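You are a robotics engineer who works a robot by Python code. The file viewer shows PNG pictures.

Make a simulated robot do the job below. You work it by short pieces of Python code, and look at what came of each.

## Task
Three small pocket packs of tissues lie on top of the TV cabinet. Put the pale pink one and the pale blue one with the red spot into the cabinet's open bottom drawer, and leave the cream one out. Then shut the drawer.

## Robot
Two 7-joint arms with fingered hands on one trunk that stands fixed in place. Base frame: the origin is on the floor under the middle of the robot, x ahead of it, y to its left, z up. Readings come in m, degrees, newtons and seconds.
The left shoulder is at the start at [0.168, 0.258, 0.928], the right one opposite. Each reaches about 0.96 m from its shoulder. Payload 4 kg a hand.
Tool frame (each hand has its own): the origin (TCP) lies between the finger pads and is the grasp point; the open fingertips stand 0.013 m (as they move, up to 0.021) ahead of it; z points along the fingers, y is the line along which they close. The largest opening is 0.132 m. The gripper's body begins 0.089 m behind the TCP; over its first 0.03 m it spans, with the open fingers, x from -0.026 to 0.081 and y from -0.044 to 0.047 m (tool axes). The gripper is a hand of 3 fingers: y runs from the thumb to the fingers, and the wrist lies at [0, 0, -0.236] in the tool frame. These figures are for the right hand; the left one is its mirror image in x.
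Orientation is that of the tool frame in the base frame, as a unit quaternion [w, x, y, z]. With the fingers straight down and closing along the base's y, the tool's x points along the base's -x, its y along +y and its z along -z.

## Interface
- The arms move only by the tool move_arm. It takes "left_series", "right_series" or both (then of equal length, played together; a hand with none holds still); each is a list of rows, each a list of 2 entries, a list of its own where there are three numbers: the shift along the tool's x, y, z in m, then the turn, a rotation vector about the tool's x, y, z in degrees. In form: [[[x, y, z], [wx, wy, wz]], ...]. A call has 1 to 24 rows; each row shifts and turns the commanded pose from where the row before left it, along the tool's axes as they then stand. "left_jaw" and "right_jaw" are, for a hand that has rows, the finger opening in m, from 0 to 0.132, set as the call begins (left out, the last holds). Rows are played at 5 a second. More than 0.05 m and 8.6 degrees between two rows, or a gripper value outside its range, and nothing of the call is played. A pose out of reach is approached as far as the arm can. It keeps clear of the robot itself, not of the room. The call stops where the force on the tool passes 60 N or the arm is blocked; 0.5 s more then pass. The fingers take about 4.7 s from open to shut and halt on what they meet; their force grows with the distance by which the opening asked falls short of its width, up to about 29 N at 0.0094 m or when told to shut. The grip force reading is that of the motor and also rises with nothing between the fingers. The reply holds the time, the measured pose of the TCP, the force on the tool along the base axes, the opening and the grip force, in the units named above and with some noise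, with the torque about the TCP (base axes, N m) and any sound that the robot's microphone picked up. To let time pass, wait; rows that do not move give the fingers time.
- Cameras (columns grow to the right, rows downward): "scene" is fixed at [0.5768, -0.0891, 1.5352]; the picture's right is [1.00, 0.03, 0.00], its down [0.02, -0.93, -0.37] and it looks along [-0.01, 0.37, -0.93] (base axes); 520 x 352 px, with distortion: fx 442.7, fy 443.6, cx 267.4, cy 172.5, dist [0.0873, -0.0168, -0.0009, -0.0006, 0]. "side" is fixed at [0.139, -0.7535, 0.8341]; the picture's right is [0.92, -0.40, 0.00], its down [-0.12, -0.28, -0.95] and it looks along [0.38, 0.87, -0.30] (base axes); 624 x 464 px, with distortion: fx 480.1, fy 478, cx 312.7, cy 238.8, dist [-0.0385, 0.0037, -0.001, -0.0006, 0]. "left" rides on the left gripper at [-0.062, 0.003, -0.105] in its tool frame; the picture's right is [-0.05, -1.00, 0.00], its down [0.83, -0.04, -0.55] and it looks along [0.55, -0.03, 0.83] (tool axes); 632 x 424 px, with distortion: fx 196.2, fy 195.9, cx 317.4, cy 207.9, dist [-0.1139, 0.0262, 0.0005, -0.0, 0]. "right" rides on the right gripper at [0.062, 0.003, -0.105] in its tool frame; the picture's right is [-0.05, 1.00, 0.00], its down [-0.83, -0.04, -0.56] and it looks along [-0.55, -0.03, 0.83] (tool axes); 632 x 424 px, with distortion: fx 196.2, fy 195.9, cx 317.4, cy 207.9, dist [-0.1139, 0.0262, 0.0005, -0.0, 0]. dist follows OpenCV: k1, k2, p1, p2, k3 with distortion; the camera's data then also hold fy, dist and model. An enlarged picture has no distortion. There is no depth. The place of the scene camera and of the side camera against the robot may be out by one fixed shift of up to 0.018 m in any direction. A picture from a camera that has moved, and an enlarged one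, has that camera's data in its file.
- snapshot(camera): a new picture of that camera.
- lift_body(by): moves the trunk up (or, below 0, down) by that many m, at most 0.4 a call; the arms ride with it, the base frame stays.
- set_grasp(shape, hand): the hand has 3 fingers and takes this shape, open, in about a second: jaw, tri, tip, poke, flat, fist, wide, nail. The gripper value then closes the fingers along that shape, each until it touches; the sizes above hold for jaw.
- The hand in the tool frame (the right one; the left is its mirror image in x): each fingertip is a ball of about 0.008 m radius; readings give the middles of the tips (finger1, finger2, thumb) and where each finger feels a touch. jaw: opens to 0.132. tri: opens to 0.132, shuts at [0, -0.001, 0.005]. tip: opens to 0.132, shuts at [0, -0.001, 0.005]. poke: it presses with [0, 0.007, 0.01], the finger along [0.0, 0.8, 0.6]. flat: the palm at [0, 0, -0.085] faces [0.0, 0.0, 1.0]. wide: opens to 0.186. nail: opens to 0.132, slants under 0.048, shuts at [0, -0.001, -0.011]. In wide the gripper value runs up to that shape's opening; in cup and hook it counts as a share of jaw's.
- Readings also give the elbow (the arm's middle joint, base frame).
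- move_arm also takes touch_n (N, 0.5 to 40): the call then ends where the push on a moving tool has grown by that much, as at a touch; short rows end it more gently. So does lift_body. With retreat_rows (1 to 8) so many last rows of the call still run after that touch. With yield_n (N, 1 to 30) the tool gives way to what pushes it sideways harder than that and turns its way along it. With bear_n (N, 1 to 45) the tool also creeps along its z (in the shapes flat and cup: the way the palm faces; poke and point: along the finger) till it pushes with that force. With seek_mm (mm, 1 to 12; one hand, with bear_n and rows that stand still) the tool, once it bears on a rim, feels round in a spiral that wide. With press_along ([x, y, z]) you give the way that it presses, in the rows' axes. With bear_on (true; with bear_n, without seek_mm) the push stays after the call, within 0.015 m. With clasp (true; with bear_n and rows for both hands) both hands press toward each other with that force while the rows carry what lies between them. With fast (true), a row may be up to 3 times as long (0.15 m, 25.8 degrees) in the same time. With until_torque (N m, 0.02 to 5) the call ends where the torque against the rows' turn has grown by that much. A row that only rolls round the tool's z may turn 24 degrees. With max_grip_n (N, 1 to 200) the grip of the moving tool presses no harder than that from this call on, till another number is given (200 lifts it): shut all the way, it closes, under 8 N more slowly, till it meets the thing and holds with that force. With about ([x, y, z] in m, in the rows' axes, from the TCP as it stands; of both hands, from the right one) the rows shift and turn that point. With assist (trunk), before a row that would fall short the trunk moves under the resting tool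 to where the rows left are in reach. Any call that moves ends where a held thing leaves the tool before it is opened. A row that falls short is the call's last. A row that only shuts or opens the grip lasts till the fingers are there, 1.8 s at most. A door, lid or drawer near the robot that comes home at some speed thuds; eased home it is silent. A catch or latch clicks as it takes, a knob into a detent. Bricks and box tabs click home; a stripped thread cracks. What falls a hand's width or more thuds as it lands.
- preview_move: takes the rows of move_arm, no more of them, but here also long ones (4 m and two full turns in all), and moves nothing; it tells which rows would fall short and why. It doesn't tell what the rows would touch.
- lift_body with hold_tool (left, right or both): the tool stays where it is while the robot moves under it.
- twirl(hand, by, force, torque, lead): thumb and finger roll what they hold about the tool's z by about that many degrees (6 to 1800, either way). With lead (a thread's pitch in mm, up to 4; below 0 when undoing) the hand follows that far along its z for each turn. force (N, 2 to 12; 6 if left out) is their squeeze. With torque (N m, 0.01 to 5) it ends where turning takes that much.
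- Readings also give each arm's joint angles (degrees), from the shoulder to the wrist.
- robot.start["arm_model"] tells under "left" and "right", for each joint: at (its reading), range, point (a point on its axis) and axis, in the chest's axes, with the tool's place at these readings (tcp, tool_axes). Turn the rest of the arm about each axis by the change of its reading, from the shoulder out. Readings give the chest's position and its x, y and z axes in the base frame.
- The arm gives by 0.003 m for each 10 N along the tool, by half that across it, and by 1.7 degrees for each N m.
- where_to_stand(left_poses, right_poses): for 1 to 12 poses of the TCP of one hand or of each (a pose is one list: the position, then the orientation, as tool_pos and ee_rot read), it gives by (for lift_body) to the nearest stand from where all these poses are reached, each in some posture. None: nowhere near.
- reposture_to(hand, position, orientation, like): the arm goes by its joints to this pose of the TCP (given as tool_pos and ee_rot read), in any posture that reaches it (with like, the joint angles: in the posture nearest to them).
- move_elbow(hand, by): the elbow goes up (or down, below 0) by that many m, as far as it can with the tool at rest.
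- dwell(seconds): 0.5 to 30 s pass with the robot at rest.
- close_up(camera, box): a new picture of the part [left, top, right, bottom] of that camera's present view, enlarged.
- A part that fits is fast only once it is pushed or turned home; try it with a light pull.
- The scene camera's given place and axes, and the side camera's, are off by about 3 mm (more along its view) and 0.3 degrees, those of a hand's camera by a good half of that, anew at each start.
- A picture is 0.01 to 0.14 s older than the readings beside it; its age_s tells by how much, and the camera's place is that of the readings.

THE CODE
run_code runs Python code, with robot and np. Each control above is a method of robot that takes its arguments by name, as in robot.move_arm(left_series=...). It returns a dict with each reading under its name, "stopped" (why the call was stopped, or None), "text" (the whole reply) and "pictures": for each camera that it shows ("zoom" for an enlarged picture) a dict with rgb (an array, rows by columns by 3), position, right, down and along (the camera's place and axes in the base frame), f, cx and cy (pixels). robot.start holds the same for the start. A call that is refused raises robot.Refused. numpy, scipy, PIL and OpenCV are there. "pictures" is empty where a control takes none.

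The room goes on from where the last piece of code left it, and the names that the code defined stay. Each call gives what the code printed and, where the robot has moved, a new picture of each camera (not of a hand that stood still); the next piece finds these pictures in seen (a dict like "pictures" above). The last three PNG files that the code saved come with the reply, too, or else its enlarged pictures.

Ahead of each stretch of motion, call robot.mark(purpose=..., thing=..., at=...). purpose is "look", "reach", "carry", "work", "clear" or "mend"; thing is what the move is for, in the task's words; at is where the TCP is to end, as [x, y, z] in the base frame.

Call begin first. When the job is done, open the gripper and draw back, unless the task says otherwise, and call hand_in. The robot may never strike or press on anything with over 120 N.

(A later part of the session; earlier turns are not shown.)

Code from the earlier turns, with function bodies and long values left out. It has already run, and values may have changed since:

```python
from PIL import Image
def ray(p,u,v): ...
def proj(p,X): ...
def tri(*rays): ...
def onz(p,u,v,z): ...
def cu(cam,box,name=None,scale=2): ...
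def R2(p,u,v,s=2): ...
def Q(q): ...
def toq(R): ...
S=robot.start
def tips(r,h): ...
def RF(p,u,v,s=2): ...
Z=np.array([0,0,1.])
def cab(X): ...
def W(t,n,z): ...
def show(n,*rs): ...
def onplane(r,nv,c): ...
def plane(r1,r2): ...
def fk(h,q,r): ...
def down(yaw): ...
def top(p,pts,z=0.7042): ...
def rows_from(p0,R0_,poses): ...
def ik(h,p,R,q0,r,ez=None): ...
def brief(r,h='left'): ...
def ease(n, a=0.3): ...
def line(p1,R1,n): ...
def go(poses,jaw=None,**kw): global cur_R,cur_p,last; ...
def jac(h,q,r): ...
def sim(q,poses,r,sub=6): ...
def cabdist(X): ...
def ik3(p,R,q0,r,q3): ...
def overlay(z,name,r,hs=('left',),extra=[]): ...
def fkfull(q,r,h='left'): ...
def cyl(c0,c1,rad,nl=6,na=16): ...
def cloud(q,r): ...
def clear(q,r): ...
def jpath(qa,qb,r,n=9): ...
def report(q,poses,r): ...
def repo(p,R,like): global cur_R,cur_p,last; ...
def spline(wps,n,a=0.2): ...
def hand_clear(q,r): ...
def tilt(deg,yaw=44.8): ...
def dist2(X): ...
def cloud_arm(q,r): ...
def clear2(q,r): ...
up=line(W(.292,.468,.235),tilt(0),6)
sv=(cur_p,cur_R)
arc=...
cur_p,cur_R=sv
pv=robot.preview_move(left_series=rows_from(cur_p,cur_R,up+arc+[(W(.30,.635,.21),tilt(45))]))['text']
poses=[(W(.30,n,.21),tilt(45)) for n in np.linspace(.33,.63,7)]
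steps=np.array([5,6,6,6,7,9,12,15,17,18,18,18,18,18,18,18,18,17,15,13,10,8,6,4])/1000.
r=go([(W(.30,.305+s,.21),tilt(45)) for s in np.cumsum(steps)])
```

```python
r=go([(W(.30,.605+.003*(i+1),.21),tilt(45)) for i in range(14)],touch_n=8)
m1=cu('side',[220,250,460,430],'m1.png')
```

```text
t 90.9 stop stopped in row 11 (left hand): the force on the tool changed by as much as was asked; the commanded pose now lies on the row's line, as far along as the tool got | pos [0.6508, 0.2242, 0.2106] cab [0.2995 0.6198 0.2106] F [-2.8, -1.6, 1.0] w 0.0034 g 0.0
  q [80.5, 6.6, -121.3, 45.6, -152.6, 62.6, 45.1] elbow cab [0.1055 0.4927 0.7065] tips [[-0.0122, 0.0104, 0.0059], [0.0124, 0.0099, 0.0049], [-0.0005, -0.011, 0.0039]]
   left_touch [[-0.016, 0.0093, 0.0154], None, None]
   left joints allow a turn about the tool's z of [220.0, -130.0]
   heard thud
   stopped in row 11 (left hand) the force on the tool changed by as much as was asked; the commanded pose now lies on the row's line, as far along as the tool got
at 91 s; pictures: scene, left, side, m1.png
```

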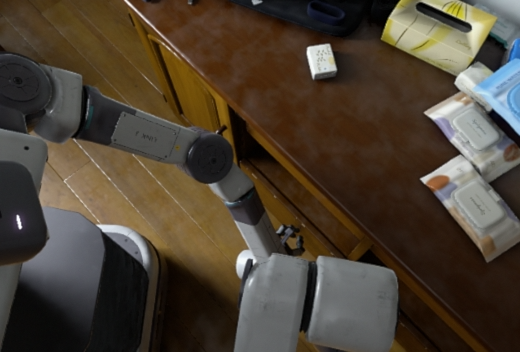

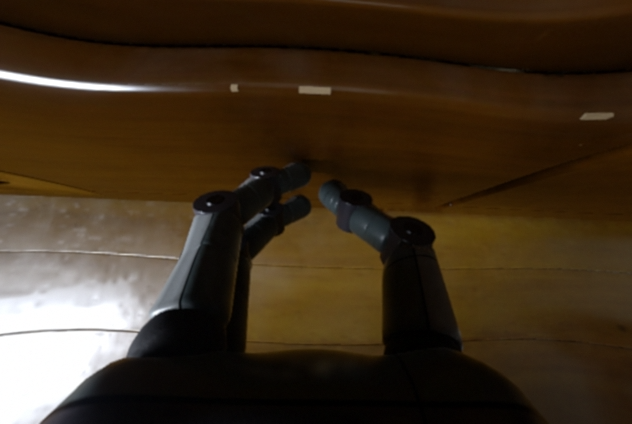

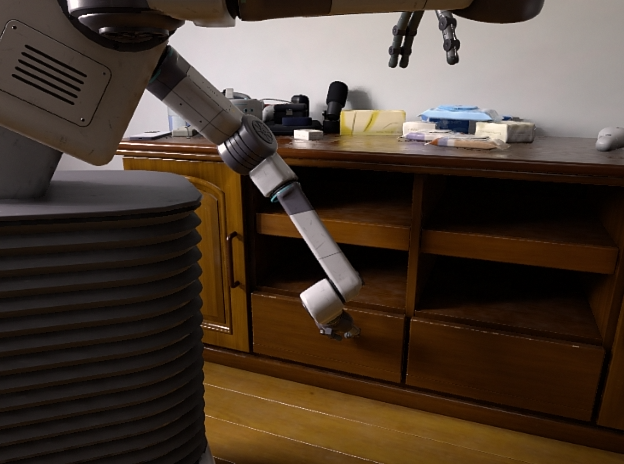

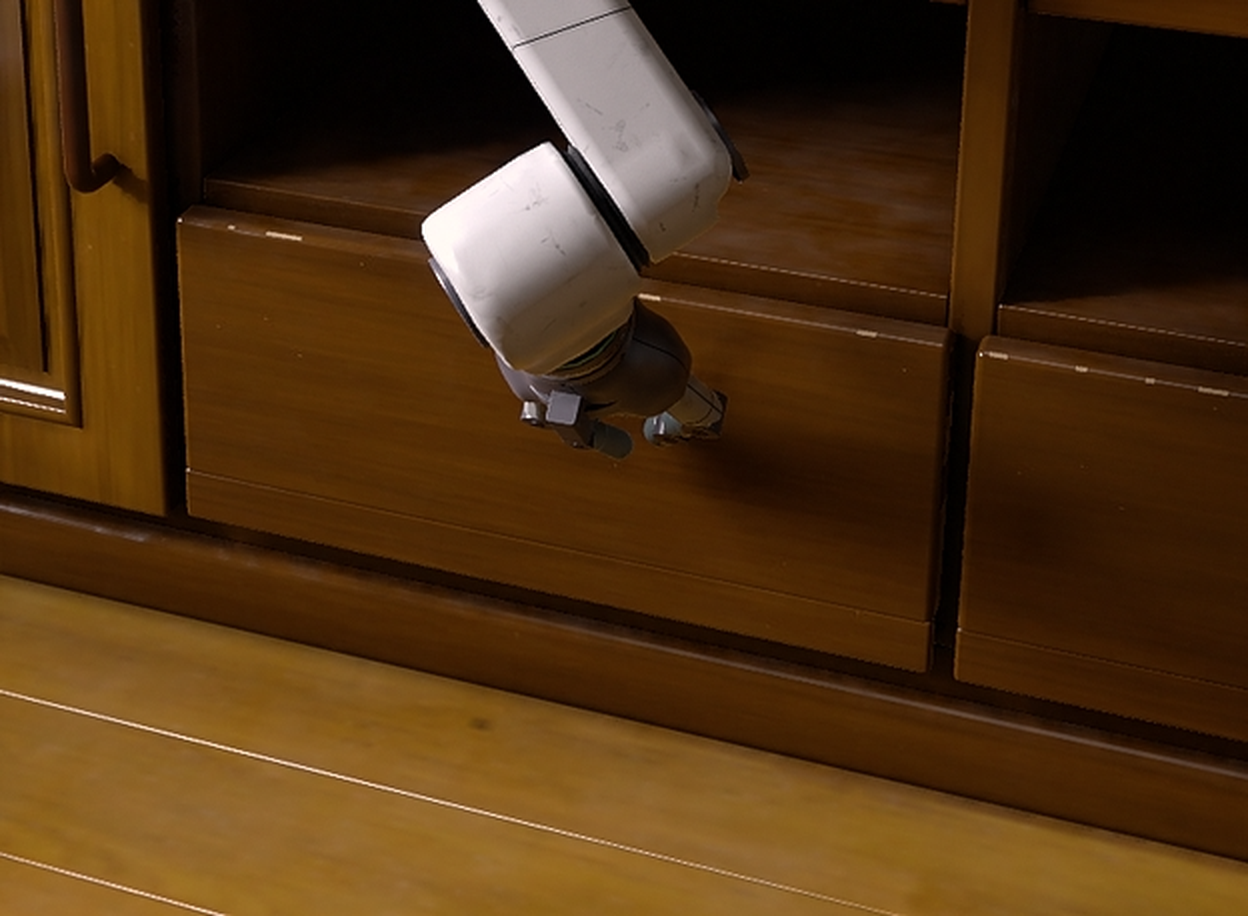

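```python
ns=[cab(onplane(RF(m1,*uv),Z,0.27)) for uv in [(284,236),(649,297),(868,334),(997,355),(1081,369),(1213,391)]]
for x in ns: print(x)
if abs(ns[2][1]-ns[3][1])<0.003:
    endp=W(.30,.46,.25)
    robot.mark(purpose='clear',thing='bottom drawer',at=[float(x) for x in endp])
    poses=line(endp,tilt(42),11)
    print([round(clear2(q,last),3) for q in sim(last['left_joint angles'],poses,last)])
    r=go(poses,jaw=0.10)
    m3=cu('side',[220,250,460,430],'m3.png')
    m4=cu('right',[290,0,510,160],'m4.png',1)
    a=S['pictures']['scene']['rgb'];b=robot.snapshot(camera='scene')['pictures']['scene']['rgb']
    Image.fromarray(np.hstack([a,b])).save('cmp.png')
```

```text
[0.0853 0.6459 0.27  ]
[0.2943 0.6476 0.27  ]
[0.4092 0.6481 0.27  ]
[0.4733 0.6492 0.27  ]
[0.514  0.6495 0.27  ]
[0.5759 0.6501 0.27  ]
[0.055, 0.054, 0.055, 0.057, 0.06, 0.065, 0.07, 0.075, 0.081, 0.084, 0.086]
t 93.5 stop None | pos [0.5375, 0.1131, 0.2493] cab [0.2985 0.4611 0.2493] F [-0.2, -0.1, 0.1] w 0.099 g 0.1
  q [81.8, 3.7, -121.6, 66.8, -151.5, 81.2, 54.6] elbow cab [0.1205 0.4849 0.707 ] tips [[-0.0118, 0.057, 0.0054], [0.0122, 0.057, 0.0061], [-0.0003, -0.0585, 0.0058]]
   left joints allow a turn about the tool's z of [230.0, -120.0]
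at 94 s; pictures: scene, left, side, m3.png, m4.png, cmp.png
```

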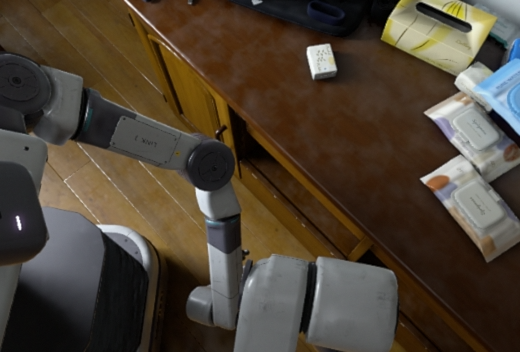

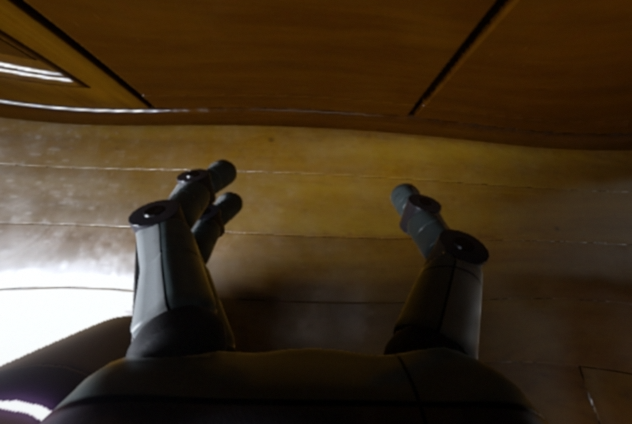

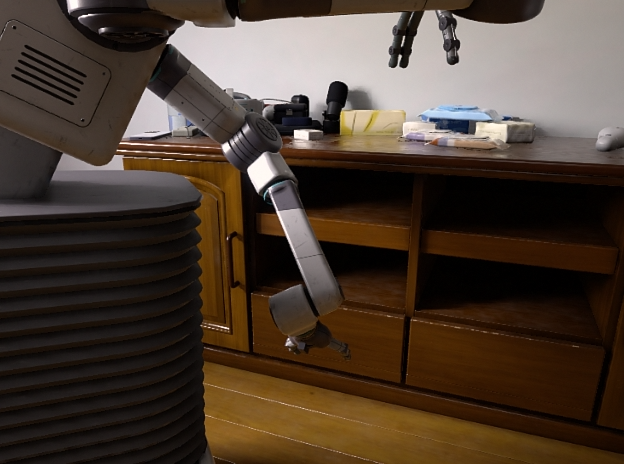

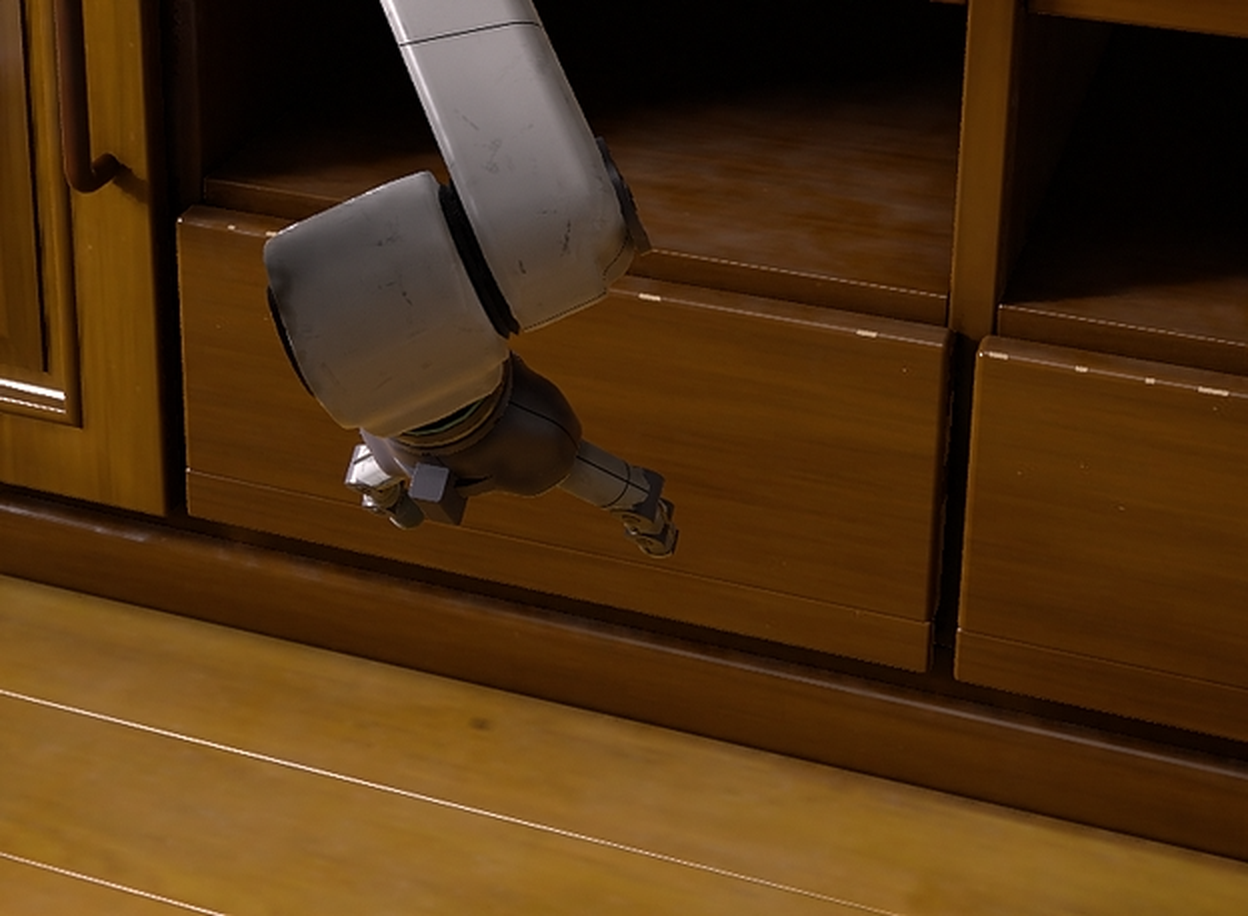

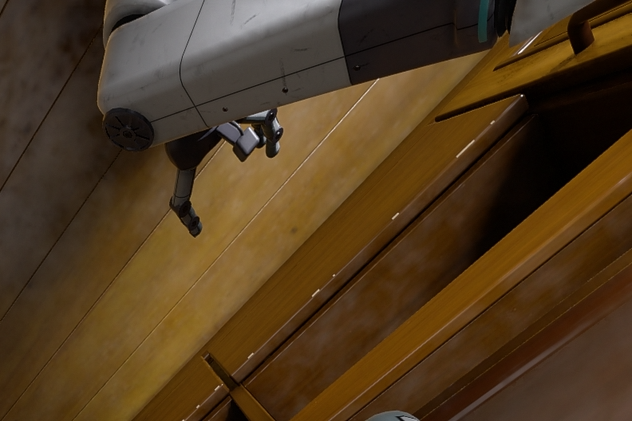

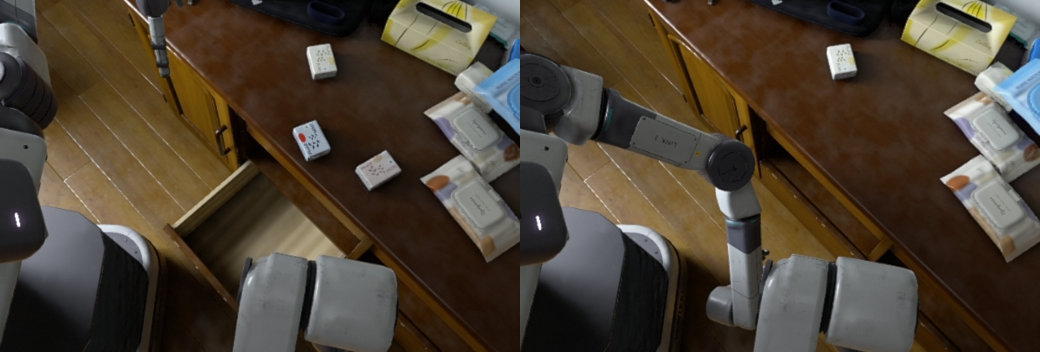

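Request:
hand_in()

```text
Handed in.
```

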